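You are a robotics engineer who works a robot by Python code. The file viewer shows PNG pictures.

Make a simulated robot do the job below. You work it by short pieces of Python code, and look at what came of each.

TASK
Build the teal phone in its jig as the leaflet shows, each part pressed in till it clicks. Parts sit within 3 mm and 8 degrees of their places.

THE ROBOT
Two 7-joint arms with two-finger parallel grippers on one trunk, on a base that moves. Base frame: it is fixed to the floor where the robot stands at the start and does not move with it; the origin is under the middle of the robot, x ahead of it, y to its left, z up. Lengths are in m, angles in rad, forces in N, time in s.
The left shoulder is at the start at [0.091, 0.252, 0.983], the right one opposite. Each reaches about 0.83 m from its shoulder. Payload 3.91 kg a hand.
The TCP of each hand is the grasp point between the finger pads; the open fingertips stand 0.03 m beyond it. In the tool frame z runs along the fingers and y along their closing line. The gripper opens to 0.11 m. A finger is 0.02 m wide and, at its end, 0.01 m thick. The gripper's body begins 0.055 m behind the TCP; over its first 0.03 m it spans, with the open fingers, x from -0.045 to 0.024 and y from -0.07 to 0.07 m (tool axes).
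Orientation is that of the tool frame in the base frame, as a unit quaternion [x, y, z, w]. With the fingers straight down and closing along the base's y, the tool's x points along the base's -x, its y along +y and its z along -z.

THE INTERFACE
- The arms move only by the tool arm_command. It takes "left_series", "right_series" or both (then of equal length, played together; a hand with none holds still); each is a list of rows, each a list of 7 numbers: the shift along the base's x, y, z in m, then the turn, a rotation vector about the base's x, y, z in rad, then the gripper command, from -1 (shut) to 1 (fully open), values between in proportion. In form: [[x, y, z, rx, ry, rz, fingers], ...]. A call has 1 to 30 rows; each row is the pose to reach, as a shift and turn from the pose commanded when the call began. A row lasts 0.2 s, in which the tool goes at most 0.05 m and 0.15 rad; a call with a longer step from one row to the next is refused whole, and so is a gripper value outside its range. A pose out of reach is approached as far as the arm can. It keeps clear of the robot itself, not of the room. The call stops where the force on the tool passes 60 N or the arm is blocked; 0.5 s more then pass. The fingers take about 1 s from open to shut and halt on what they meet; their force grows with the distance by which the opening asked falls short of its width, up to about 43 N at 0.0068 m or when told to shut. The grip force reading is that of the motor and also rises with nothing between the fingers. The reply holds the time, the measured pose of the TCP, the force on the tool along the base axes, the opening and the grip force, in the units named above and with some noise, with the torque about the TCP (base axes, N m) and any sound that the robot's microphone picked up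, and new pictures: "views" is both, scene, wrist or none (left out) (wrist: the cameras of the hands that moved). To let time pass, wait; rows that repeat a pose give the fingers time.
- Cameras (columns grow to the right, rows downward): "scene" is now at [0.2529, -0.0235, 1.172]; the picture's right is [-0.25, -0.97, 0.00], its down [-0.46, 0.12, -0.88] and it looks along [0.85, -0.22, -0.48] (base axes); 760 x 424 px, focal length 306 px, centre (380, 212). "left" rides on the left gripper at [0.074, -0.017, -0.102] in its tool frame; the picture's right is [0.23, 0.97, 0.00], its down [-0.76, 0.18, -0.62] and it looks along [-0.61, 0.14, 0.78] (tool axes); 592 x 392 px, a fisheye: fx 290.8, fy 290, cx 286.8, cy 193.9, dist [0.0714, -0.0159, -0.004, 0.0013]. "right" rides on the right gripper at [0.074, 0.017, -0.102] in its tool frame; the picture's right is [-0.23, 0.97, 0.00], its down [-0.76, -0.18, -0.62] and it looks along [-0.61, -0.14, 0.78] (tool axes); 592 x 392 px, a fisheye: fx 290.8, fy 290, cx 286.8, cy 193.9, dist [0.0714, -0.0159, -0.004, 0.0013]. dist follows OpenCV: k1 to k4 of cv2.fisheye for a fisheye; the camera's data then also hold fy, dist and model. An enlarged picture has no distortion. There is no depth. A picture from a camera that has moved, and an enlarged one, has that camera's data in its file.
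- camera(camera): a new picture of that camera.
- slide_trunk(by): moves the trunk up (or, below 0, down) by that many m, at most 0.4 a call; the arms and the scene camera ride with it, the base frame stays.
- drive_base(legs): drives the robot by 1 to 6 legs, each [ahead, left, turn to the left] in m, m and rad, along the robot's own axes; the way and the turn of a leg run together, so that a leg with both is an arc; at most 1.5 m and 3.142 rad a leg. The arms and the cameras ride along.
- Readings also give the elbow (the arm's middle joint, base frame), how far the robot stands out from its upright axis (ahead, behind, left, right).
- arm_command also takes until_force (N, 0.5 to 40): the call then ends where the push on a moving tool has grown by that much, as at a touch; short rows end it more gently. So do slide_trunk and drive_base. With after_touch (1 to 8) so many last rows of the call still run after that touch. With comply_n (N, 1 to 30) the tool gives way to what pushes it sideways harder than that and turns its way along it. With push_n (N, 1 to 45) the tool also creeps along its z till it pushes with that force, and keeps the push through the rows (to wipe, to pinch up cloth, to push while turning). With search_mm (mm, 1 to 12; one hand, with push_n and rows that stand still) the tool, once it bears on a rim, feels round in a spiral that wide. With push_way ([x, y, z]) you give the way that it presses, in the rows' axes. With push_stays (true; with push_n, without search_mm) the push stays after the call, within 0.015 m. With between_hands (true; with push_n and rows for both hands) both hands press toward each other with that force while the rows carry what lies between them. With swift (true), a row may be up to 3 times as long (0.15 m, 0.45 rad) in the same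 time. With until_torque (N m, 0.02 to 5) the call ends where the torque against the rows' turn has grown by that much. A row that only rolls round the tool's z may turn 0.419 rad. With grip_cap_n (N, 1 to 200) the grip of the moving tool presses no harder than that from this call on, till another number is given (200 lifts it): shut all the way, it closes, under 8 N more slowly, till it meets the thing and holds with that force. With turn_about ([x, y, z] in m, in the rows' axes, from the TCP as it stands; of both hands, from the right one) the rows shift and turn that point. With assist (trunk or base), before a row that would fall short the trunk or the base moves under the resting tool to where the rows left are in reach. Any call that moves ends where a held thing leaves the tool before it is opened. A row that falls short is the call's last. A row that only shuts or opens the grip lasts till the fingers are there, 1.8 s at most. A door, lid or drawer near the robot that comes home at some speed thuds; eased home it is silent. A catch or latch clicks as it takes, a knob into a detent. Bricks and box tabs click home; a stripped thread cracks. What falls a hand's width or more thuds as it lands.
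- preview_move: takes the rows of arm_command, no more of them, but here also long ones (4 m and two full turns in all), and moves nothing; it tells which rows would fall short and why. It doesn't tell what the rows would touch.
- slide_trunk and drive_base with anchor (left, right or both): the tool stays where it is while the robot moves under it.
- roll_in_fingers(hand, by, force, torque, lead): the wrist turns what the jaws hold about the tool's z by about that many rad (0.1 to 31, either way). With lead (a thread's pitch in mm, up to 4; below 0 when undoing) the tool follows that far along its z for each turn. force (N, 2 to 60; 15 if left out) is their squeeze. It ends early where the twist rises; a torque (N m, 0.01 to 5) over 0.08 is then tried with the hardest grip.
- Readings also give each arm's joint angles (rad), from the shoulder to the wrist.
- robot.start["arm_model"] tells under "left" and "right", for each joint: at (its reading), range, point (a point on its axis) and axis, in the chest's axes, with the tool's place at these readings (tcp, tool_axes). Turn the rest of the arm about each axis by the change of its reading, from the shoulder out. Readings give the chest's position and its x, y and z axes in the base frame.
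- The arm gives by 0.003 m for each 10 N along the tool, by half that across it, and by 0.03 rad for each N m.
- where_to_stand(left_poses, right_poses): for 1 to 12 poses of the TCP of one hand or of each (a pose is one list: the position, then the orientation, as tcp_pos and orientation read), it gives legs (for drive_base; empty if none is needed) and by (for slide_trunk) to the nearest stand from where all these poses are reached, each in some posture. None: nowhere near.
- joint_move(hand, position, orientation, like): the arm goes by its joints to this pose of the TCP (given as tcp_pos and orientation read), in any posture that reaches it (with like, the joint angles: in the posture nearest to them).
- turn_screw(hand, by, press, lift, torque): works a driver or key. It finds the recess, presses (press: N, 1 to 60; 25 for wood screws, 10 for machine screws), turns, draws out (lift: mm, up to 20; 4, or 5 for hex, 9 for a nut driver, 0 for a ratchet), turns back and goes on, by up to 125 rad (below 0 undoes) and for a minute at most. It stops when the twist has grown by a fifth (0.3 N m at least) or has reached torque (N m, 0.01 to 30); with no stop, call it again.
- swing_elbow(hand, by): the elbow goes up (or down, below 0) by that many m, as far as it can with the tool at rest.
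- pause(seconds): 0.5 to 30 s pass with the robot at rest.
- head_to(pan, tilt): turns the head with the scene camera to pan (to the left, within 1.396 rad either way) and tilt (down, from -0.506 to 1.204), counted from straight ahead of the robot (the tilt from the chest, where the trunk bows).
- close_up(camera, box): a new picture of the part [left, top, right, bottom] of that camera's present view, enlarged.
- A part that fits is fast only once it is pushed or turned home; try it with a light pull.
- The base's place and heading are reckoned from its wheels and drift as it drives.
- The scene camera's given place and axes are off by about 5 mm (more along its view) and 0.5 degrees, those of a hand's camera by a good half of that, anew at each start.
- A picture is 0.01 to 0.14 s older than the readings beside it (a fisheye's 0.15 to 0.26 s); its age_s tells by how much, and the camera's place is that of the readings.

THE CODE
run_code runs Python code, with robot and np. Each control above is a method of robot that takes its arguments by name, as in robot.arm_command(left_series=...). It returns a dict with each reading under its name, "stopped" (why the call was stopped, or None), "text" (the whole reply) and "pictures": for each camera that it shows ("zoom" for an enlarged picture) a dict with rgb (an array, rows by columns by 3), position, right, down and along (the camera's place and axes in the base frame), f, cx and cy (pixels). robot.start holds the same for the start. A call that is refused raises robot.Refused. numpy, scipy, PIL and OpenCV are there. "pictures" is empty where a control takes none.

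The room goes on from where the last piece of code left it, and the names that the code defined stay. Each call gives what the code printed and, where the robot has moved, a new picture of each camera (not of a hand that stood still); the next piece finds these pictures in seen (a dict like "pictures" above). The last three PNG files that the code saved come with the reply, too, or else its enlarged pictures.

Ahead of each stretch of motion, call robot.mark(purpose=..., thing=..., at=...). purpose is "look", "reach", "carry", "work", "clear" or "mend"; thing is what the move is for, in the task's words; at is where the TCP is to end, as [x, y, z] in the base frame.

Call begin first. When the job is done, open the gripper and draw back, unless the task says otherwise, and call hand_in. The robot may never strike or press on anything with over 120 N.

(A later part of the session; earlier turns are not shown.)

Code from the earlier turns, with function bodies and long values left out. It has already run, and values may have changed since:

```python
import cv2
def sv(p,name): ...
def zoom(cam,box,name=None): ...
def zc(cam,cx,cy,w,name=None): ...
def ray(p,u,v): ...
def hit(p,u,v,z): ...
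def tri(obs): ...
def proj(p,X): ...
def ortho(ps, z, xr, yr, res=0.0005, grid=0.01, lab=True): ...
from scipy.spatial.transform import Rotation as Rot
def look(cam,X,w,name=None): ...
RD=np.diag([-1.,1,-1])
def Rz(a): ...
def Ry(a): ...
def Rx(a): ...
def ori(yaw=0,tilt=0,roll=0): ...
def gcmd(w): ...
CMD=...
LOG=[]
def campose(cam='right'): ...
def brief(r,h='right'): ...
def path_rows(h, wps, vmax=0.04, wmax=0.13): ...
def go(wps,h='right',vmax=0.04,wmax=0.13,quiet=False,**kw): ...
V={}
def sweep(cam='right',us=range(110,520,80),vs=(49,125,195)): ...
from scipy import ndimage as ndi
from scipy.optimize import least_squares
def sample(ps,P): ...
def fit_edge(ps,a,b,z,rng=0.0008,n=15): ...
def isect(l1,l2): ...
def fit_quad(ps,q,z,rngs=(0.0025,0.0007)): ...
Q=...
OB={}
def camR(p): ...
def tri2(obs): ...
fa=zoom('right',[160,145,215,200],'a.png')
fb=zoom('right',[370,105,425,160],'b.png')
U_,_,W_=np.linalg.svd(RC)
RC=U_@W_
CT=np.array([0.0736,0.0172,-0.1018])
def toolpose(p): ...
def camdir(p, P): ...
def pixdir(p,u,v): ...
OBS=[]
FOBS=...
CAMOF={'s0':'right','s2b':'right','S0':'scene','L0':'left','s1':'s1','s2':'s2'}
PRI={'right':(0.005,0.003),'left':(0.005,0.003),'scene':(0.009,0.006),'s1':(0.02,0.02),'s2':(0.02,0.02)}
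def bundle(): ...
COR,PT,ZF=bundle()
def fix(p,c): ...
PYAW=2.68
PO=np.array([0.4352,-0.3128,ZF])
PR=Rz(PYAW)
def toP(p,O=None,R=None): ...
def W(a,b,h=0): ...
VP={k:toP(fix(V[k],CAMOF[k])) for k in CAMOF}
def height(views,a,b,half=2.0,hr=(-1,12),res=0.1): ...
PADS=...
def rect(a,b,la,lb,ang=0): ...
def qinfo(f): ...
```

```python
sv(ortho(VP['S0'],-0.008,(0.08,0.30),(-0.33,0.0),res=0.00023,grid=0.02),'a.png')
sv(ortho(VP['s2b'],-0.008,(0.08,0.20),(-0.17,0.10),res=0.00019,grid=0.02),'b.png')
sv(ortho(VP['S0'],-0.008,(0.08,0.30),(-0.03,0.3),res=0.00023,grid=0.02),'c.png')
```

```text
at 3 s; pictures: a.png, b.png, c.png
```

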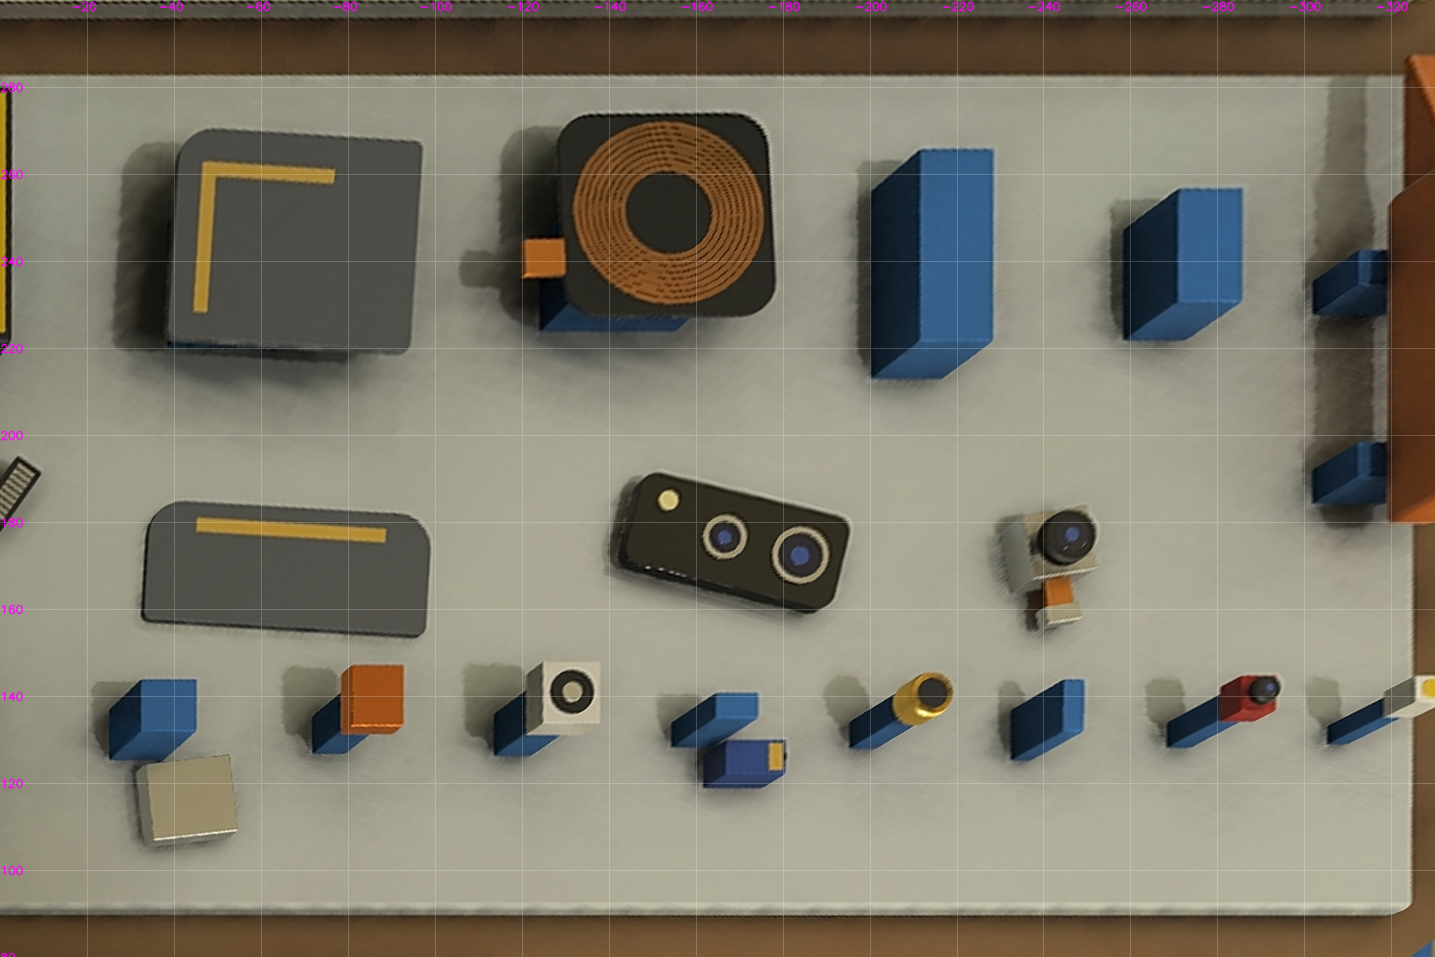

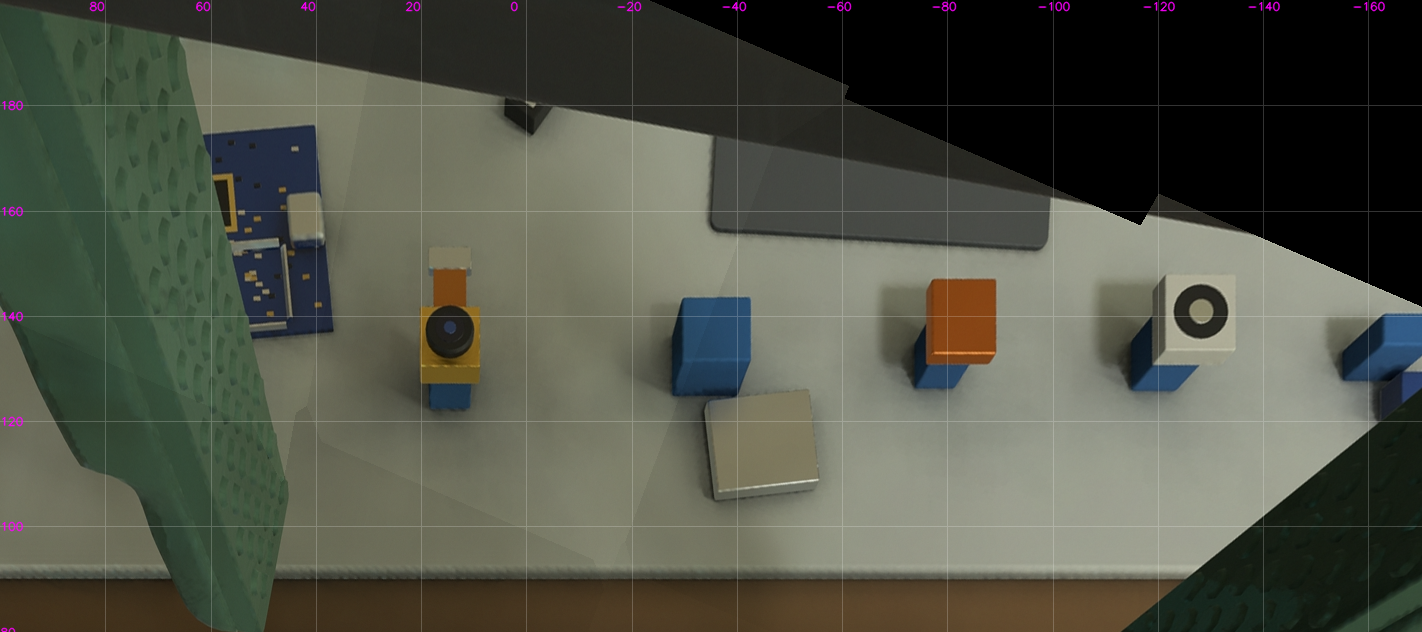

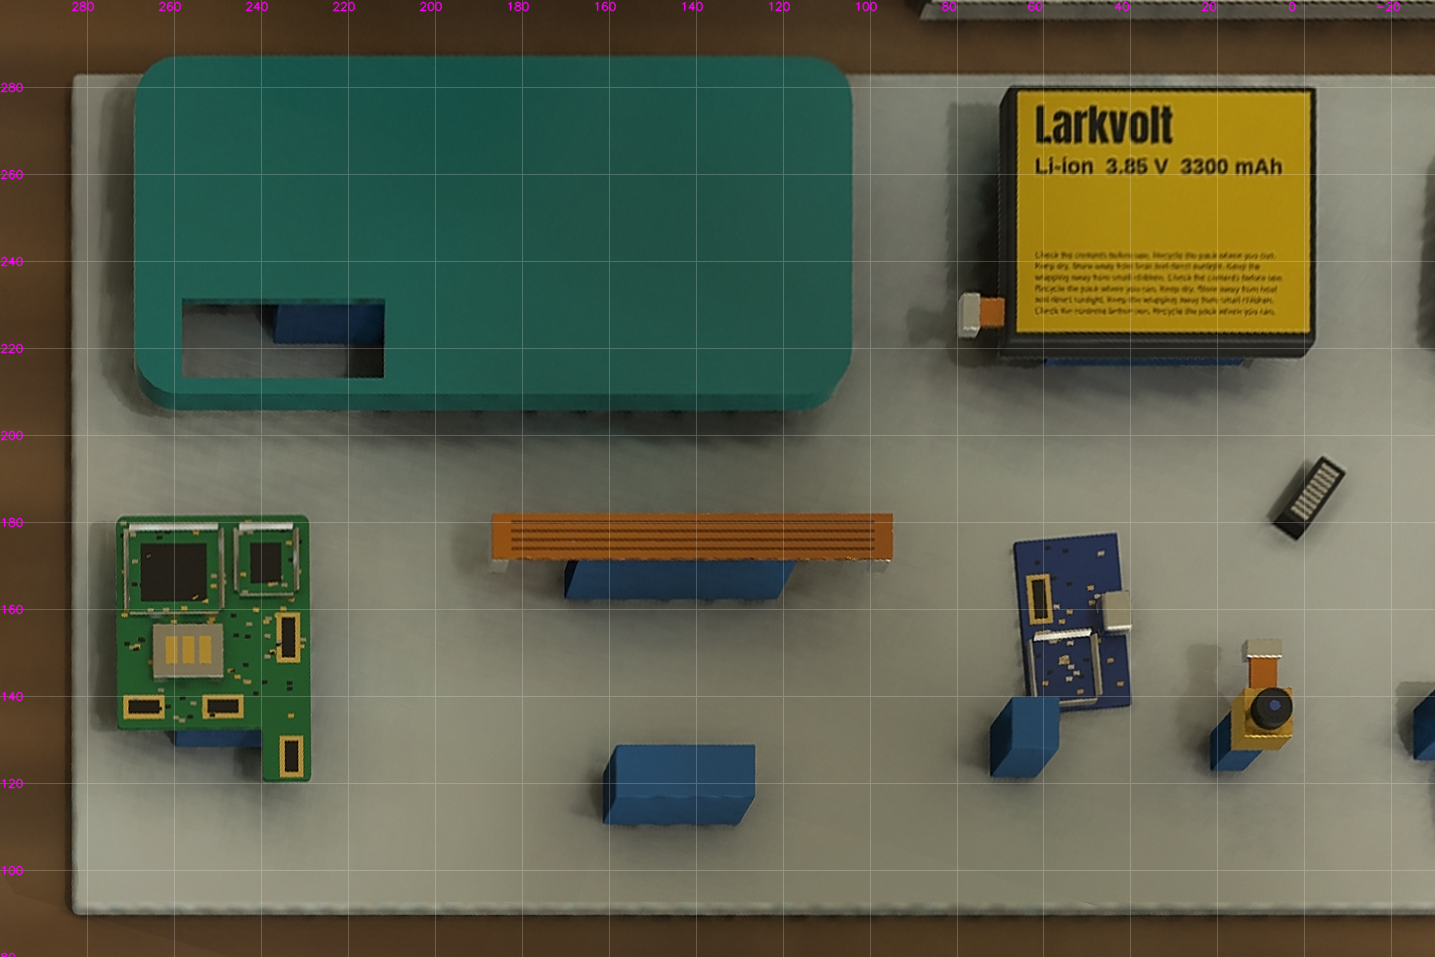

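```python
CMD['right']['p']=CMD['right']['p']+np.array([0.0007,-0.0005,0.0006])
def oriP(yaw=0,tilt=0,roll=0): return ori(PYAW+yaw,tilt,roll)
def pose(a,b,h,yaw,w,tilt=0,roll=0,ox=0,oy=0):
    # the point (ox,oy) of the fingertip plane is put at (a,b,h), mm, phone frame
    R=oriP(yaw,tilt,roll); return (W(a,b,h)-R@np.array([ox,oy,30])/1e3,R,gcmd(w/1e3))
def smooth_rows(h,wps,vmax=0.04,wmax=0.13,acc=0.45,hold=0):
    c=CMD[h]; P=[c['p']]+[np.array(w[0],float) for w in wps]; Rs=[c['R']]+[w[1] for w in wps]; G=[c['g']]+[w[2] for w in wps]
    dR=[Rot.from_matrix(Rs[i+1]@Rs[i].T).as_rotvec() for i in range(len(wps))]
    L=np.array([max(np.linalg.norm(P[i+1]-P[i])/vmax,np.linalg.norm(dR[i])/wmax,1e-4) for i in range(len(wps))])
    rows=[]
    for i,l in enumerate(L):
        first=i==0; last=i==len(L)-1
        n=1
        while True:
            wt=np.ones(n)
            if first and n>1: wt[0]=0.5
            if last and n>1: wt[-1]=min(wt[-1],0.35)
            if last and n>3: wt[-2]=0.7
            if wt.sum()>=l and not(n==1 and (first or last) and l>0.4): break
            n+=1
        for s in np.cumsum(wt)/wt.sum():
            p=P[i]+(P[i+1]-P[i])*s; R=Rot.from_rotvec(dR[i]*s).as_matrix()@Rs[i]
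            rows.append(list(p-c['p'])+list(Rot.from_matrix(R@c['R'].T).as_rotvec())+[G[i]+(G[i+1]-G[i])*s])
    rows+=[rows[-1]]*hold
    return [[float(x) for x in r] for r in rows]
def tip(h='right',c=None,ox=0,oy=0):
    c=c or campose(h); p,R=toolpose(c)
    t=PR.T@(p+R@np.array([ox,oy,30])/1e3-PO)*1e3
    e=Rot.from_matrix(PR.T@R@RD.T).as_euler('ZYX',degrees=True)
    return np.round(t,2),np.round(e,2)
def cmdtip(h='right',ox=0,oy=0):
    return np.round(PR.T@(CMD[h]['p']+CMD[h]['R']@np.array([ox,oy,30])/1e3-PO)*1e3,2)
def brief(r,h='right'):
    print('t',r['clock'],'stop:',r['stopped'],'F',r[h+'_contact_force'],'T',r[h+'_torque'],'w',r[h+'_grip_width'],'gf',r[h+'_grasp_force'])
    known=('clock','left_','right_','trunk travel','robot x','stands out','chest','head pan')
    for l in r['text'].split('\n'):
        if l.strip() and (not l.startswith(known) or 'mean' in l or 'sound' in l): print('   >',l)
def mv(wps,h='right',vmax=0.04,wmax=0.13,hold=3,**kw):
    rows=smooth_rows(h,wps,vmax,wmax,hold=hold)
    while len(rows)>30:
        a=rows[:25]; r=robot.arm_command(**{h+'_series':a},**kw)
        if r['stopped']: brief(r,h); resync(h); raise RuntimeError('stopped')
        l=np.array(a[-1]); Rl=Rot.from_rotvec(l[3:6])
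        rows=[[float(x) for x in list(np.array(q[:3])-l[:3])+list((Rot.from_rotvec(q[3:6])*Rl.inv()).as_rotvec())+[q[6]]] for q in rows[25:]]
    r=robot.arm_command(**{h+'_series':rows},**kw)
    CMD[h]=dict(p=np.array(wps[-1][0],float),R=wps[-1][1].copy(),g=wps[-1][2])
    c=campose(h); LOG.append((r,c,dict(CMD[h]),h)); brief(r,h)
    if r['stopped']: resync(h,c)
    print('   tip',*tip(h,c),'cmd',cmdtip(h))
    return r
def resync(h='right',c=None):
    p,R=toolpose(c or campose(h)); CMD[h]['p']=p
def lookP(cam,a,b,h,w=60):
    c=fix(campose(cam),cam); u,v=proj(c,W(a,b,h))
    if cam=='scene': p=zc(cam,u,v,w)
    else:
        u=min(max(u,w/2),592-w/2);v=min(max(v,w/2),392-w/2); p=zoom(cam,[u-w/2,v-w/2,u+w/2,v+w/2])
    q=toP(fix(p,cam)); q['raw']=p; return q
def oP(ps,a,b,h,half=15,px=600,grid=5,hb=None):
    hb=hb or half
    return ortho(ps,h/1e3,((a-half)/1e3,(a+half)/1e3),((b-hb)/1e3,(b+hb)/1e3),res=2*half/px/1e3,grid=grid/1e3)[:px,:int(px*hb/half)]
def mark(purpose,thing,ps): robot.mark(purpose=purpose,thing=thing,at=[float(x) for x in ps[0]])
mark('reach','earpiece speaker',pose(186,-3,-9,52,26,ox=-9.3))
r=mv([pose(186,-3,8,52,26,ox=-9.3)])
e1=lookP('right',186,-3,-7,70); e2=lookP('scene',186,-3,-7,60)
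V['s3']=sweep()
sv(np.hstack([oP(e1,186,-3,-7),oP(e2,186,-3,-7)]),'a.png')
sv(ortho(toP(fix(V['s3'],'right')),-0.010,(0.08,0.30),(-0.17,0.15),res=0.00023,grid=0.02),'b.png')
```

```text
t 5.9 stop: None F [0.5, 0.5, -0.4] T [0.0, 0.0, -0.02] w 0.0262 gf 0.1
   > left_mean force: [-0.2, -0.1, -0.02]
   > right_mean force: [0.04, 0.37, 0.3]
   > right joints allow a turn about the tool's z of: [3.491, -2.618]
   tip [180.78 -11.19   7.8 ] [51.86  0.34  0.18] cmd [180.27 -10.33   8.  ]
at 6 s; pictures: scene, right, a.png, b.png
```

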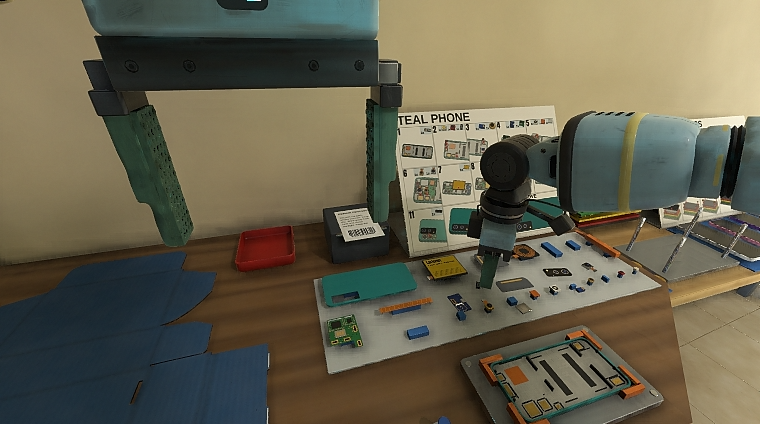

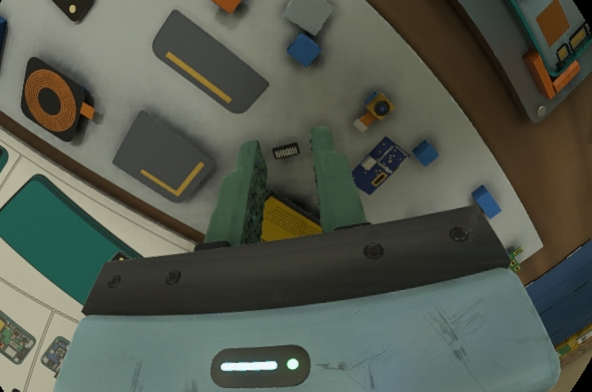

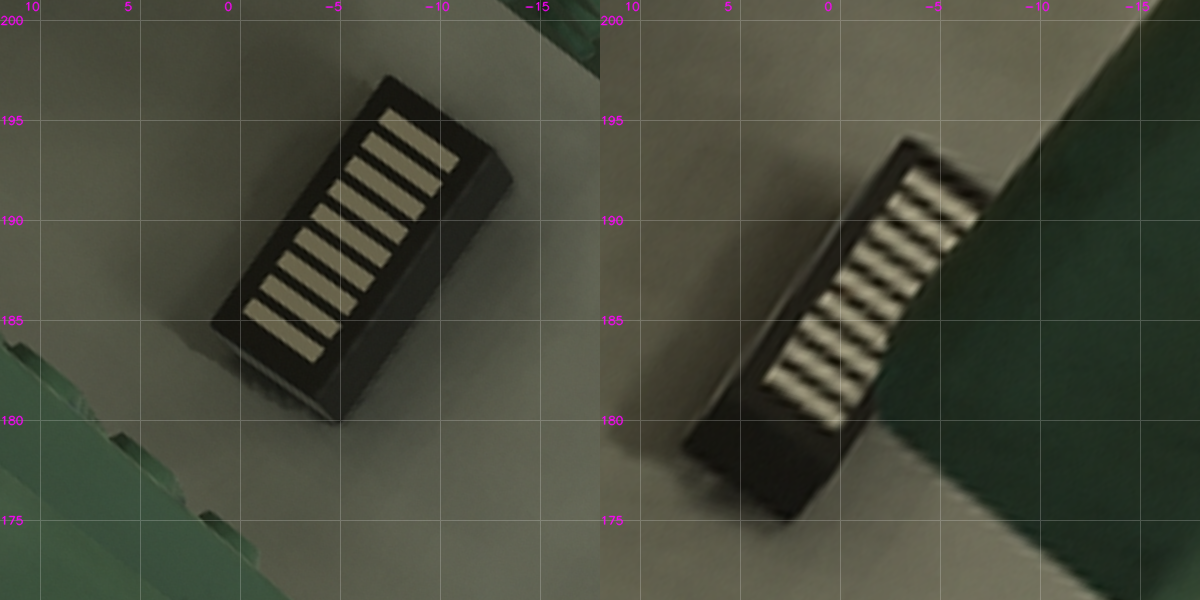

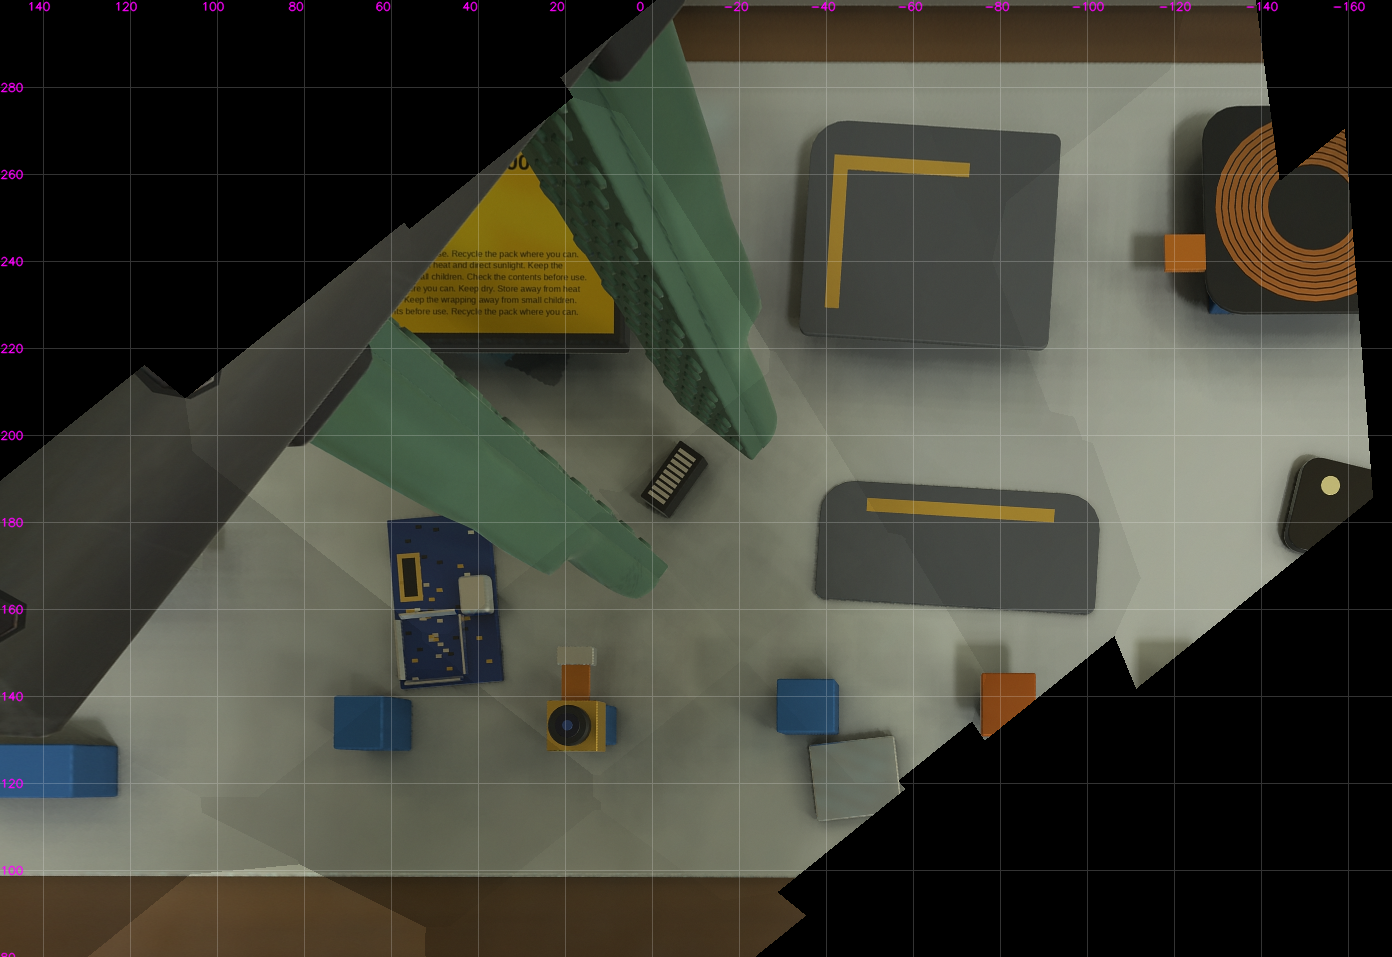

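```python
V['s3']+=[zoom('right',[500,0,592,92]),e1['raw'],zoom('right',[0,0,98,98]),zoom('right',[0,50,98,148])]
CAMOF['s3']='right'
VP={k:toP(fix(V[k],CAMOF[k])) for k in CAMOF}
def height_from(ref,others,a,b,h0,half=2.0,hr=(-20,5),res=0.15):
    # point seen at (a,b) in ref's top-down picture at h0; search along its ray
    o=ref[0]['position']*1e3; g=np.arange(-half,half+1e-6,res); hs=np.arange(hr[0],hr[1],0.1); best=[]
    for v in others:
        sc=[]
        for h in hs:
            c=o+(np.array([a,b,h0])-o)*(h-o[2])/(h0-o[2]); B,A=np.meshgrid(c[1]+g,c[0]+g); P=np.stack([A,B,np.full_like(A,h)],-1)/1e3; I=[]
            for vv in (ref,v):
                s=sample(vv,P); s=ndi.gaussian_filter(s,(1,1,0)); s=s-s.mean((0,1)); I.append(s.ravel()/np.linalg.norm(s))
            sc.append(np.nan_to_num(I[0]@I[1],nan=-1))
        i=int(np.argmax(sc)); h=hs[i]; best.append((np.round(o+(np.array([a,b,h0])-o)*(h-o[2])/(h0-o[2]),2).tolist(),round(float(sc[i]),2)))
    return best
print(VP['s3'][0]['position'])
for nm,a,b in [('ant corner',163,-38),('ant corner2',159.5,-101),('orange sh',145,-76),('shield',111.5,-38),('block',144,-29),('sub',143.7,34.2),('wcam lens',133.3,19.6),('ear',190,-5)]:
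    print(nm,height_from(VP['s3'],[VP[k] for k in ('s2b','S0','L0','s0')],a,b,-10,half=3))
```

```text
[ 0.1221 -0.0596  0.143 ]
ant corner [([164.77, -37.07, -16.6], 0.96), ([164.23, -37.35, -14.6], 0.74), ([164.39, -37.26, -15.2], 0.59), ([164.79, -37.05, -16.7], 0.96)]
ant corner2 [([161.11, -102.78, -16.6], 0.96), ([160.09, -101.65, -12.4], 0.72), ([160.09, -101.65, -12.4], 0.73), ([160.87, -102.51, -15.6], 0.82)]
orange sh [([144.31, -75.51, -5.4], 0.78), ([144.19, -75.42, -4.6], 0.61), ([142.83, -74.45, 4.5], 0.38), ([144.27, -75.48, -5.1], 0.71)]
shield [([111.08, -37.14, -16.1], 0.62), ([111.24, -37.48, -13.7], 0.67), ([112.36, -39.77, 2.5], -0.16), ([111.09, -37.17, -15.9], 0.8)]
block [([143.77, -29.32, -8.4], 0.84), ([143.57, -29.6, -7.0], 0.61), ([144.82, -27.86, -15.7], 0.64), ([143.71, -29.4, -8.0], 0.87)]
sub [([144.65, 38.31, -16.7], 0.94), ([144.25, 36.59, -13.9], 0.71), ([144.25, 36.59, -13.9], 0.52), ([145.11, 40.33, -20.0], -1.0)]
wcam lens [([132.68, 15.2, -1.5], 0.48), ([132.98, 17.37, -5.7], 0.09), ([132.3, 12.56, 3.6], 0.04), ([132.68, 15.2, -1.5], 0.89)]
ear [([187.51, -7.0, -4.4], 0.12), ([189.47, -5.43, -8.8], 0.64), ([189.82, -5.14, -9.6], 0.76), ([191.78, -3.57, -14.0], 0.61)]
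at 6 s; pictures: 202_zoom.png, 203_zoom.png, 204_zoom.png
```

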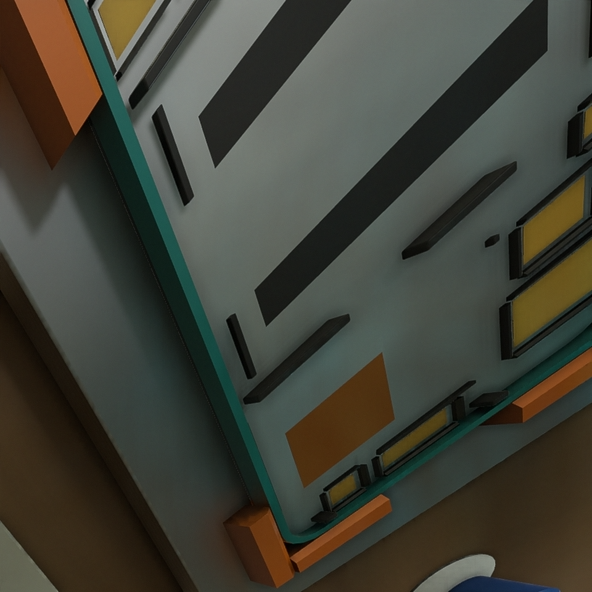

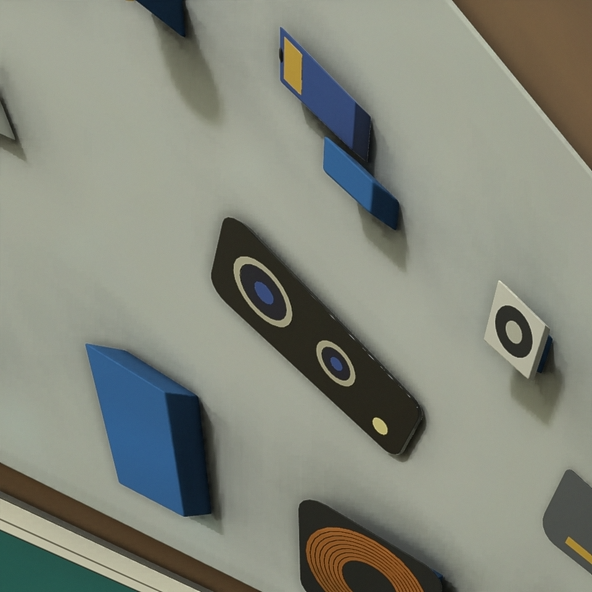

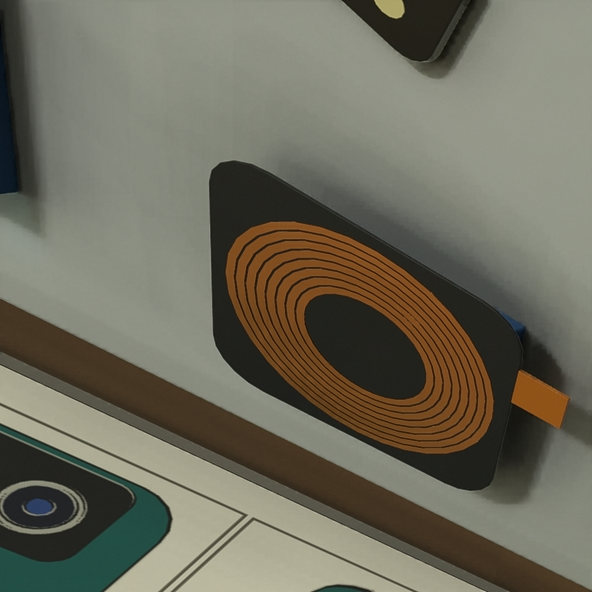

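```python
def patch(v,a,b,h,half,res):
    g=np.arange(-round(half/res),round(half/res)+1)*res; B,A=np.meshgrid(b+g,a+g)
    return sample(v,np.stack([A,B,np.full_like(A,h)],-1)/1e3)
def match(ref,v,a,b,h,half=3,srch=3.5,res=0.1,blur=2,a2=None,b2=None,h2=None):
    T=patch(ref,a,b,h,half,res); I=patch(v,a if a2 is None else a2,b if b2 is None else b2,h if h2 is None else h2,half+srch,res)
    if np.isnan(T).any() or np.isnan(I).any(): return None
    T,I=[ndi.gaussian_filter(x,(blur,blur,0)).astype(np.float32) for x in (T,I)]
    M=cv2.matchTemplate(I,T,cv2.TM_CCOEFF_NORMED); i,j=np.unravel_index(M.argmax(),M.shape)
    if min(i,j)==0 or i==M.shape[0]-1 or j==M.shape[1]-1: return None
    f=lambda m,c,p:(m-p)/(2*(m-2*c+p))
    return ((i+f(*M[i-1:i+2,j])-M.shape[0]//2)*res,(j+f(*M[i,j-1:j+2])-M.shape[1]//2)*res,float(M[i,j]))
def addobs(k,name,a,b,h):
    global OBS
    OBS=[o for o in OBS if not(o[0]==k and o[1]==name)]
    OBS.append((k,name,camdir(VP[k][0],np.array([a,b,h])/1e3)))
def along(ref,a,b,h0,h):
    o=(ref[0] if isinstance(ref,list) else ref)['position']*1e3; return o+(np.array([a,b,h0])-o)*(h-o[2])/(h0-o[2])
feats=[('antc1',163,-38,-16.6),('antc2',159.5,-101,-16.6),('str1',184,-50,-16.3),('str2',181.5,-92.5,-16.3),('subc',143.7,34.2,-16.6),('subk',167,55.5,-15.5),('L1',263,-43,-7.3),('L2',261,-73,-7.3),('L3',229.5,-41.5,-7.3),('tab',242,-120,-7.5),('gl',188.5,-156,-15.5),('osh',144,-87,-5.4)]
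for nm,a,b,h in feats:
    a,b,h=along(VP['s3'],a,b,-10,h); got=[]
    for k in ('s2b','S0','L0','s0','s1'):
        m=match(VP['s3'],VP[k],a,b,h)
        if m and m[2]>0.9: got.append((k,m))
    print(nm,np.round([a,b,h],1),[(k,np.round(m,2).tolist()) for k,m in got])
    if got:
        addobs('s3',nm,a,b,h)
        for k,m in got: addobs(k,nm,a+m[0],b+m[1],h)
PP={n:PR.T@(X-PO) for n,X in PT.items()}
f=fit_quad(VP['s3'],np.array([PP['orange%d'%i][:2] for i in range(4)]),0,(0.003,0.001)); print(qinfo(f),qinfo(np.array([PP['orange%d'%i][:2] for i in range(4)])))
for i in range(4): addobs('s3','orange%d'%i,*(f[i]*1e3),0)
COR,PT,ZF=bundle()
for n in PT: print(n,PR.T@(PT[n]-PO)*1e3)
```

```text
antc1 [164.8 -37.1 -16.6] [('s2b', [-0.25, -0.41, 0.98]), ('S0', [0.01, -3.33, 0.96]), ('L0', [-1.8, -2.57, 0.97]), ('s0', [0.08, 0.52, 0.99]), ('s1', [-0.48, 0.12, 0.99])]
antc2 [ 161.1 -102.8  -16.6] [('s2b', [-0.05, -0.42, 0.99]), ('S0', [0.37, -2.93, 0.98]), ('L0', [-1.26, -1.98, 0.91]), ('s0', [0.15, 1.52, 0.99]), ('s1', [-0.16, 0.8, 0.99])]
str1 [186.5 -49.6 -16.3] [('L0', [-1.85, -3.13, 0.99]), ('s0', [0.4, 0.97, 0.97]), ('s1', [-0.09, 0.29, 0.99])]
str2 [183.9 -93.9 -16.3] [('S0', [0.49, -3.18, 0.98]), ('L0', [-1.66, -2.58, 0.99]), ('s0', [0.45, 1.44, 0.98]), ('s1', [0.17, 0.67, 0.99])]
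subc [144.6  38.2 -16.6] [('s2b', [-0.38, -0.38, 0.99]), ('s1', [-0.52, -0.1, 0.99])]
subk [168.6  59.6 -15.5] [('L0', [-2.33, -3.39, 0.99]), ('s1', [-0.85, -0.19, 0.99])]
L1 [260.5 -43.3  -7.3] [('L0', [-2.76, -2.93, 0.99])]
L2 [258.5 -72.8  -7.3] [('L0', [-2.59, -2.62, 0.99])]
L3 [227.6 -41.8  -7.3] [('L0', [-2.45, -3.02, 0.99])]
tab [ 240.  -119.    -7.5] [('L0', [-2.33, -2.4, 0.92])]
gl [ 190.9 -159.5  -15.5] [('S0', [1.18, -3.04, 0.99]), ('L0', [-1.25, -2.17, 0.91])]
osh [143.3 -86.2  -5.4] [('s2b', [0.07, -0.52, 0.99]), ('S0', [0.3, -2.83, 0.99]), ('s0', [0.34, 1.18, 0.98]), ('s1', [-0.03, 0.54, 0.99])]
(array([17.38, 50.56]), array([22.09, 16.45, 21.94, 19.65]), -2.52) (array([16.11, 51.39]), array([21.99, 21.97, 22.  , 21.98]), -0.03)
right [ 5.4204  2.0982  2.5094 -0.399   0.9323 -3.1016] [0.4703 0.3642 1.1551 0.1075 0.1502 0.2361]
left [ 3.6484  6.4408  7.1646 -1.1909  4.6917 -9.8161] [1.8695 1.6112 1.7376 0.8227 1.1483 0.8924]
scene [-11.5391  -6.7269  -6.1386   4.5441  -3.4337   3.0737] [2.0044 1.5881 2.5915 1.0977 1.3716 0.8539]
s1 [ 5.2627 -3.4328 -0.3812 -1.6635 -0.0013 -6.1602] [1.5317 1.5311 1.5119 0.5294 0.5289 0.3726]
s2 [ 28.3143 -14.5255 -13.0447   0.8565   3.7514  -5.8905] [7.456  5.0654 3.439  1.1858 1.2662 0.741 ]
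floor z 0.7962434329790101 0.00031215724947161847 rms 1.8690301816984838 finger res [-2.6  1.7 -0.7 -1.4  1.9 -0.4 -2.6 -1.6  0.5 -2.2 -0.9  0.7]
L1 [258.3147 -43.401   -5.9636]
L2 [256.4173 -72.5389  -6.1919]
L3 [225.5572 -41.8346  -5.5275]
antc1 [163.7157 -36.8036 -15.4894]
antc2 [ 159.885  -101.9202  -15.6538]
b10 [24.4104 10.4888 -0.0626]
b11 [24.3234  0.4942 -0.063 ]
b12 [-23.4721   0.7079  -0.0619]
b13 [-23.3822  10.7539  -0.0617]
b20 [ 24.254  -27.3065  -0.0658]
b21 [ 24.1676 -37.3514  -0.0663]
b22 [-23.7087 -37.2111  -0.0628]
b23 [-23.6448 -27.1838  -0.0623]
gl [ 189.0626 -157.961   -14.1435]
orange0 [27.6582 63.1875 -0.0606]
orange1 [26.7927 41.0152  0.0699]
orange2 [ 5.9616 41.4943 -0.1311]
orange3 [ 6.0925 63.5361 -0.1244]
osh [142.3474 -85.4286  -4.4573]
str1 [185.0158 -49.2829 -14.3907]
str2 [182.2845 -92.9216 -14.4977]
subc [144.1881  38.259  -15.6828]
subk [167.9013  59.0546 -14.0655]
tab [ 237.8169 -118.1927   -6.3054]
at 6 s; pictures: none, as the robot has not moved
```

```python
m=match(VP['s2b'],VP['s3'],16.1,51.4,0,half=13,srch=6,res=0.2); print(m)
q0=np.array([PP['orange%d'%i][:2] for i in range(4)])
f=fit_quad(VP['s3'],q0+np.array(m[:2])/1e3,0,(0.0012,0.0008)); print(qinfo(f))
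for i in range(4): addobs('s3','orange%d'%i,*(f[i]*1e3),0)
def bundle(vr=0.0007,vt=0.0002,verbose=True):
    cams=list(PRI); views=[k for k in CAMOF if CAMOF[k]=='right']; pts=sorted({o[1] for o in OBS}); allv=list(CAMOF)
    X0=np.array([PT[n] if n in PT else GUESS[n] for n in pts]); nc=len(cams)+len(views)
    x0=np.concatenate([np.zeros(6*nc),X0.ravel(),[ZF]])
    Rn=np.array([camR(V[k][0]) for k in allv]); Pn=np.array([V[k][0]['position'] for k in allv])
    vi=np.array([allv.index(o[0]) for o in OBS]); pi=np.array([pts.index(o[1]) for o in OBS]); D=np.array([o[2] for o in OBS])
    fl=[i for i,n in enumerate(pts) if n[:-1] in Q]
    sig=np.array([[PRI[c][0]]*3+[PRI[c][1]]*3 for c in cams]+[[vr]*3+[vt]*3]*len(views))
    FD=np.array([f[0] for f in FOBS]);FP=np.array([f[1] for f in FOBS])
    def res(x):
        C=x[:6*nc].reshape(-1,6); X=x[6*nc:-1].reshape(-1,3)
        cv=np.array([C[cams.index(CAMOF[k])]+(C[len(cams)+views.index(k)] if k in views else 0) for k in allv])
        dR=Rot.from_rotvec(cv[:,:3]).as_matrix()
        e=np.einsum('nij,ni->nj',dR[vi],np.einsum('nij,ni->nj',Rn[vi],X[pi]-Pn[vi])-cv[vi,3:]); e/=np.linalg.norm(e,axis=1)[:,None]
        g=((FP-CT)@RC-C[0,3:])@Rot.from_rotvec(C[0,:3]).as_matrix(); g/=np.linalg.norm(g,axis=1)[:,None]
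        return np.concatenate([((e-D)/0.0003).ravel(),((g-FD)/0.0015).ravel(),(C/sig).ravel(),(X[fl,2]-x[-1])/0.00003])
    s=least_squares(res,x0,x_scale=0.001); sd=np.sqrt(np.diag(np.linalg.pinv(s.jac.T@s.jac)))
    if verbose:
        for i,c in enumerate(cams+views): print(c,(s.x[6*i:6*i+6]*1e3).round(2),(sd[6*i:6*i+6]*1e3).round(2))
    print('floor z',s.x[-1],sd[-1],'cost',s.cost,'rms',np.sqrt(np.mean(s.fun[:3*len(OBS)]**2)),'finger res',s.fun[3*len(OBS):3*len(OBS)+3*len(FOBS)].round(1))
    out={c:s.x[6*i:6*i+6].copy() for i,c in enumerate(cams+views)}
    for k in views: out[k]+=out['right']
    return out,dict(zip(pts,s.x[6*nc:-1].reshape(-1,3))),s.x[-1]
GUESS={}
_=bundle(0.00005,0.00003)
COR2,PT2,ZF2=bundle(0.001,0.0003)
for n in PT2: print(n,(PR.T@(PT2[n]-PO)*1e3).round(2))
```

```text
(np.float64(3.1653289228677752), np.float64(-0.7817041561007501), 0.9745357632637024)
(array([19.37, 50.56]), array([21.86, 22.03, 21.88, 22.01]), -0.27)
right [ 3.5  -0.28 -4.9   0.94  0.62 -2.75] [0.37 0.28 0.88 0.09 0.14 0.22]
left [ 5.83 -3.02  1.76  3.87  3.55 -4.98] [1.25 1.1  1.22 0.55 0.8  0.64]
scene [ -8.57  -0.94 -13.76  -1.    -0.15   3.05] [1.3  1.05 1.66 0.7  0.91 0.57]
s1 [ 9.05 -3.29 -7.12 -1.34  1.5  -6.39] [0.98 0.97 1.01 0.34 0.35 0.29]
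s2 [ 8.38  0.55 -9.37 -1.78  0.55 -7.15] [4.56 3.13 2.15 0.74 0.8  0.47]
s0 [ 0.01 -0.02 -0.01 -0.02 -0.02 -0.02] [0.05 0.05 0.05 0.03 0.03 0.03]
s2b [-0.03  0.    0.04  0.05  0.06  0.05] [0.05 0.05 0.05 0.03 0.03 0.03]
s3 [ 0.02  0.05 -0.03  0.04 -0.04 -0.03] [0.05 0.05 0.05 0.03 0.03 0.03]
floor z 0.7938771204640264 0.000275595674392776 cost 134.81593516608623 rms 0.6369356297995927 finger res [-5.7  0.2 -2.  -4.8  0.4 -1.5 -4.4 -0.8  1.4 -4.2  0.4  1.6]
right [ 1.21  0.55 -4.39 -0.4   0.36 -3.08] [1.16 1.2  1.36 0.24 0.22 0.34]
left [ 2.88 -1.86  1.52  1.16  2.   -5.22] [1.51 1.58 1.53 0.71 0.93 0.85]
scene [ -5.79  -3.06 -12.4    2.15   0.66   3.93] [1.6  1.62 1.78 0.91 1.03 0.78]
s1 [ 4.86 -2.9  -6.39 -2.22  0.75 -5.59] [1.44 1.38 1.4  0.46 0.48 0.42]
s2 [ 3.43  0.61 -8.72 -2.7   0.2  -6.91] [4.66 3.32 2.34 0.79 0.84 0.54]
s0 [-0.04  0.    0.07 -0.01 -0.14 -0.29] [0.78 0.81 0.77 0.28 0.28 0.29]
s2b [-0.2  -0.1   1.01  0.31  0.45  0.85] [0.8  0.76 0.72 0.23 0.23 0.21]
s3 [ 0.21  1.49 -1.13  0.4  -0.28 -0.45] [0.89 0.81 0.71 0.26 0.25 0.25]
floor z 0.7946838020573694 0.00044933142701956806 cost 26.777903289127337 rms 0.2475450535950397 finger res [-1.1 -0.2 -0.4 -0.3  0.1 -0.1 -0.2 -0.3 -0.  -0.3  0.4  0.2]
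L1 [257.4  -43.11  -4.49]
L2 [255.5  -72.08  -4.47]
L3 [224.97 -41.73  -4.47]
antc1 [163.44 -37.1  -14.44]
antc2 [ 159.89 -101.84  -14.19]
b10 [25.57  9.52 -1.62]
b11 [25.54 -0.54 -1.62]
b12 [-22.57  -0.52  -1.62]
b13 [-22.54   9.55  -1.62]
b20 [ 25.61 -28.51  -1.62]
b21 [ 25.58 -38.62  -1.62]
b22 [-22.59 -38.55  -1.62]
b23 [-22.58 -28.48  -1.62]
gl [ 188.64 -156.61  -11.47]
orange0 [28.63 62.58 -1.63]
orange1 [28.61 40.49 -1.63]
orange2 [ 6.49 40.5  -1.62]
orange3 [ 6.52 62.6  -1.62]
osh [142.32 -85.5   -3.1 ]
str1 [184.64 -49.45 -13.32]
str2 [182.13 -92.86 -13.22]
subc [143.52  37.38 -14.75]
subk [167.13  58.51 -13.61]
tab [ 236.89 -117.31   -4.08]
at 6 s; pictures: none, as the robot has not moved
```

```python
COR=COR2
def toH(p,h='right'):
    # hand frame: origin mid fingertips, a=-tool x, b=tool y, h up
    if isinstance(p,list): return [toH(q,h) for q in p]
    raw=p.get('raw',p); t,R=toolpose(raw)
    return toP(fix(raw,h),t+R@np.array([0,0,0.03]),R@RD.T)
e1n=toP(fix(e1['raw'],'right'))
def transfer(p_old,p_new,a,b,h0,h):
    u,v=proj(p_old,np.array([a,b,h0])/1e3); return hit(p_new,u,v,h/1e3)*1e3
cs=[(195.6,-7.4),(193.0,-11.0),(182.8,-3.7),(185.4,-0.1)]
for h in (-11,-12,-13):
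    f=np.array([transfer(e1,e1n,a,b,-7,h)[:2] for a,b in cs])/1e3; print(h,qinfo(f))
f=np.array([transfer(e1,e1n,a,b,-7,-12.3)[:2] for a,b in cs])/1e3
c,_,ang=qinfo(f)
def descend(d,step=0.5,force=2.0,h='right',**kw):
    n=int(np.ceil(d/step)); g=CMD[h]['g']
    rows=[[0,0,-d*(i+1)/n/1e3,0,0,0,g] for i in range(n)]
    r=robot.arm_command(**{h+'_series':rows},until_force=force,**kw)
    CMD[h]['p']=CMD[h]['p']+[0,0,-d/1e3]
    c=campose(h); LOG.append((r,c,dict(CMD[h]),h)); brief(r,h); print('   tip',*tip(h,c),'cmd',cmdtip(h))
    if r['stopped']: CMD[h]['p'][2]=toolpose(c)[0][2]
    return r
r=mv([pose(c[0]-0.4,c[1]+0.6,-11.5,ang+90,26,ox=-9.3,tilt=-0.25,roll=-0.15)],vmax=0.02)
e3=lookP('right',c[0],c[1],-12,80)
sv(np.hstack([oP(e3,c[0],c[1],-12.3,18),oP(toH(e3),5,0,0,18)]),'a.png')
```

```text
-11 (array([190.95,  -3.97]), array([ 4.56, 12.87,  4.56, 12.87]), -35.6)
-12 (array([191.4 ,  -3.61]), array([ 4.59, 12.96,  4.59, 12.96]), -35.6)
-13 (array([191.85,  -3.25]), array([ 4.62, 13.04,  4.62, 13.04]), -35.6)
t 7.2 stop: None F [0.0, 0.4, -0.2] T [0.03, 0.0, -0.04] w 0.0262 gf 0.1
   > left_mean force: [-0.32, -0.24, 0.31]
   > right_mean force: [-0.04, 0.0, -0.41]
   > right joints allow a turn about the tool's z of: [3.491, -2.443]
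   tip [185.98 -10.23 -11.67] [54.23 -0.14 -0.2 ] cmd [185.73 -10.46 -11.54]
at 7 s; pictures: scene, right, a.png
```

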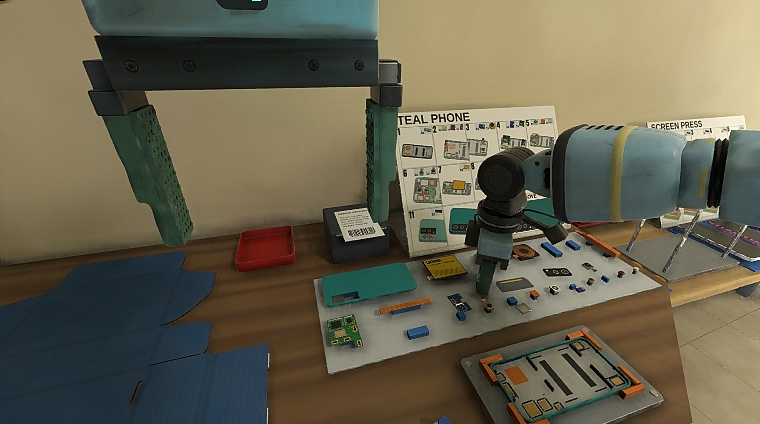

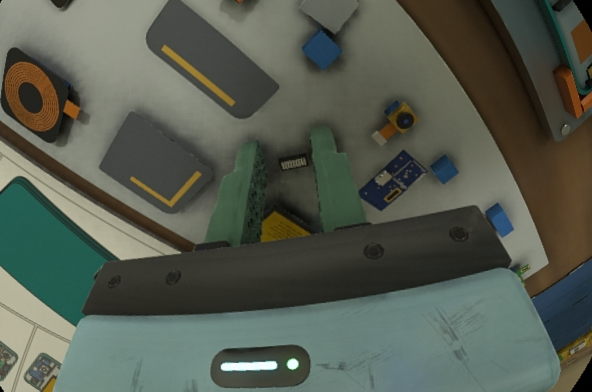

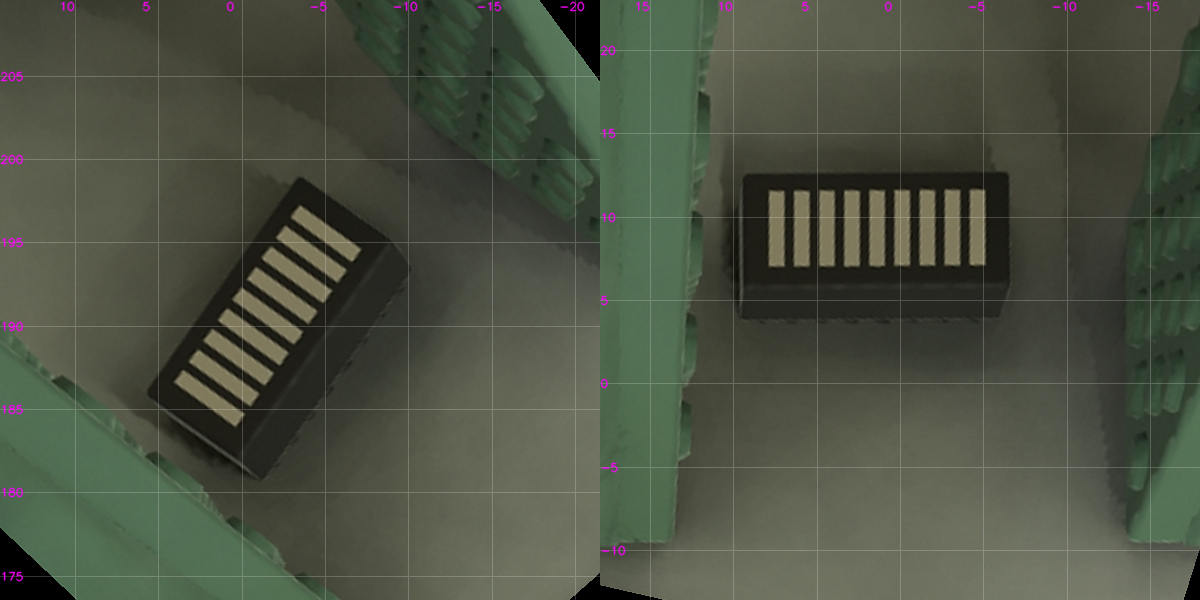

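```python
def nudge(da=0,db=0,dh=0,dyaw=0,w=None,frame='P',h='right',hold=3,n=1,ox=0,oy=0,dtilt=0,droll=0,**kw):
    c=CMD[h]; A=PR if frame=='P' else c['R']@RD.T
    Hh=c['R']@RD.T
    R=Rz(dyaw)@Hh@Ry(dtilt)@Rx(droll)@RD; o=np.array([ox,oy,30])/1e3
    p=c['p']+c['R']@o+A@np.array([da,db,dh])/1e3-R@o
    g=c['g'] if w is None else gcmd(w/1e3)
    d=np.concatenate([p-c['p'],Rot.from_matrix(R@c['R'].T).as_rotvec()])
    rows=[[float(x) for x in d*(i+1)/n]+[g] for i in range(n)]; rows+=[rows[-1]]*hold
    r=robot.arm_command(**{h+'_series':rows},**kw)
    CMD[h]=dict(p=p,R=R,g=g)
    cc=campose(h); LOG.append((r,cc,dict(CMD[h]),h)); brief(r,h); print('   tip',*tip(h,cc),'cmd',cmdtip(h))
    if r['stopped']: CMD[h]['p'][2]=toolpose(cc)[0][2]
    return r
r=nudge(0,1.5,-1.5,frame='H',hold=0)
r=descend(4.5,step=0.3,force=2.0)
r=robot.pause(seconds=0.5); brief(r); print(tip())
e4=lookP('right',c[0],c[1],-12,80)
sv(np.hstack([oP(toH(e4),5,0,3.5,18),oP(toH(e4),5,0,0,18)]),'a.png')
```

```text
t 7.8 stop: None F [-0.3, 0.7, 0.0] T [0.02, 0.04, -0.01] w 0.0262 gf 0.0
   > right joints allow a turn about the tool's z of: [3.491, -2.618]
   tip [183.84  -9.64 -12.8 ] [54.31 -0.3  -0.05] cmd [184.51  -9.59 -13.04]
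t 8.8 stop: stopped in row 3 (right hand): the force on the tool changed by as much as was asked; the commanded pose now lies on the row's line, as far along as the tool got F [-0.4, 0.9, 0.3] T [0.02, 0.01, 0.0] w 0.0262 gf 0.0
   > right joints allow a turn about the tool's z of: [3.491, -2.618]
   > stopped in row 3 (right hand): the force on the tool changed by as much as was asked; the commanded pose now lies on the row's line, as far along as the tool got
   tip [183.76  -9.75 -12.84] [54.3  -0.28 -0.02] cmd [184.51  -9.59 -17.54]
t 9.3 stop: None F [0.4, 0.0, 0.6] T [0.05, -0.02, 0.0] w 0.0262 gf 0.0
   > left_mean force: [0.31, 0.27, 0.1]
   > right_mean force: [-0.33, -0.18, 0.11]
(array([183.81,  -9.75, -12.82]), array([54.31, -0.29, -0.04]))
at 9 s; pictures: scene, a.png
```

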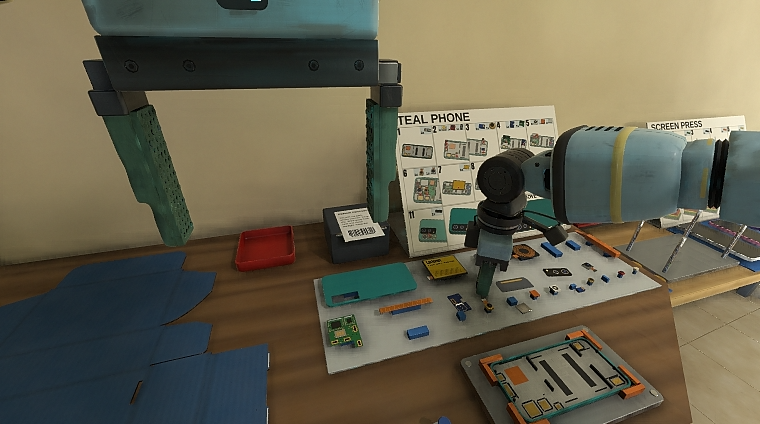

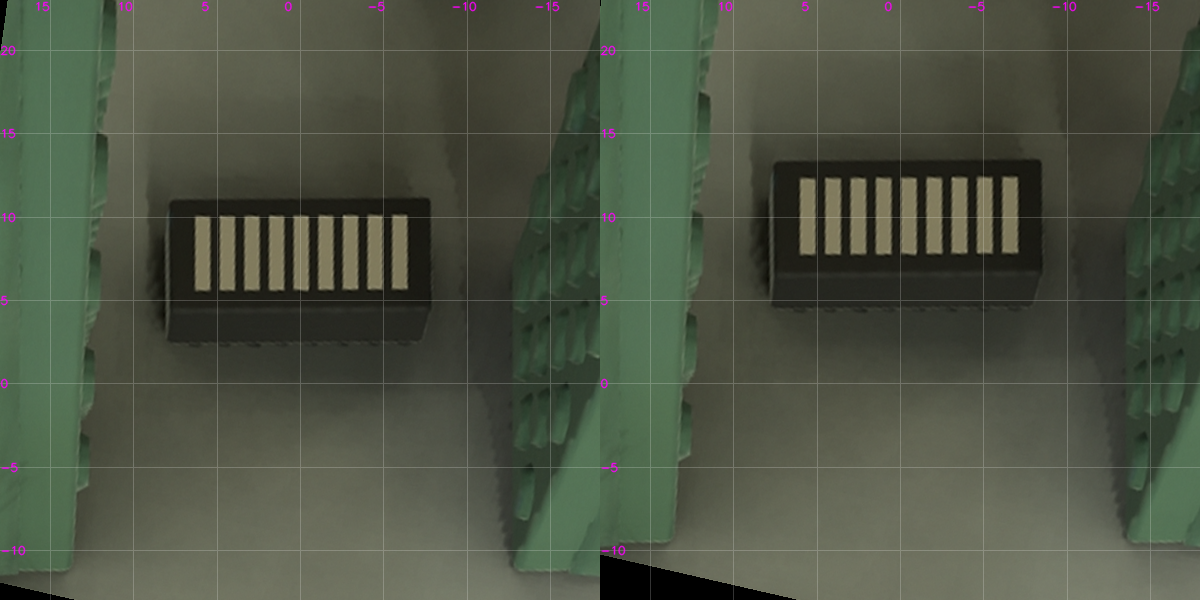

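```python
r=descend(3.6,step=0.4,force=3.5)
r=robot.pause(seconds=0.5); brief(r); print(tip())
e5=lookP('right',c[0],c[1],-12,80)
sv(np.hstack([oP(toH(e5),5,0,3.5,18),oP(toH(e5),5,0,0,18)]),'a.png')
```

```text
t 11.0 stop: stopped in row 6 (right hand): the force on the tool changed by as much as was asked; the commanded pose now lies on the row's line, as far along as the tool got F [-0.2, -0.5, 0.2] T [0.0, -0.01, 0.0] w 0.0262 gf 0.0
   > right joints allow a turn about the tool's z of: [3.491, -2.618]
   > stopped in row 6 (right hand): the force on the tool changed by as much as was asked; the commanded pose now lies on the row's line, as far along as the tool got
   tip [184.94  -9.53 -13.14] [54.24 -0.19 -0.09] cmd [184.51  -9.59 -16.44]
t 11.5 stop: None F [-1.0, -0.1, 0.7] T [0.0, 0.01, 0.0] w 0.0262 gf 0.1
   > left_mean force: [0.08, 0.18, -0.22]
   > right_mean force: [-0.04, -0.13, 0.36]
(array([184.98,  -9.51, -13.12]), array([54.25, -0.2 , -0.1 ]))
at 11 s; pictures: scene, a.png
```

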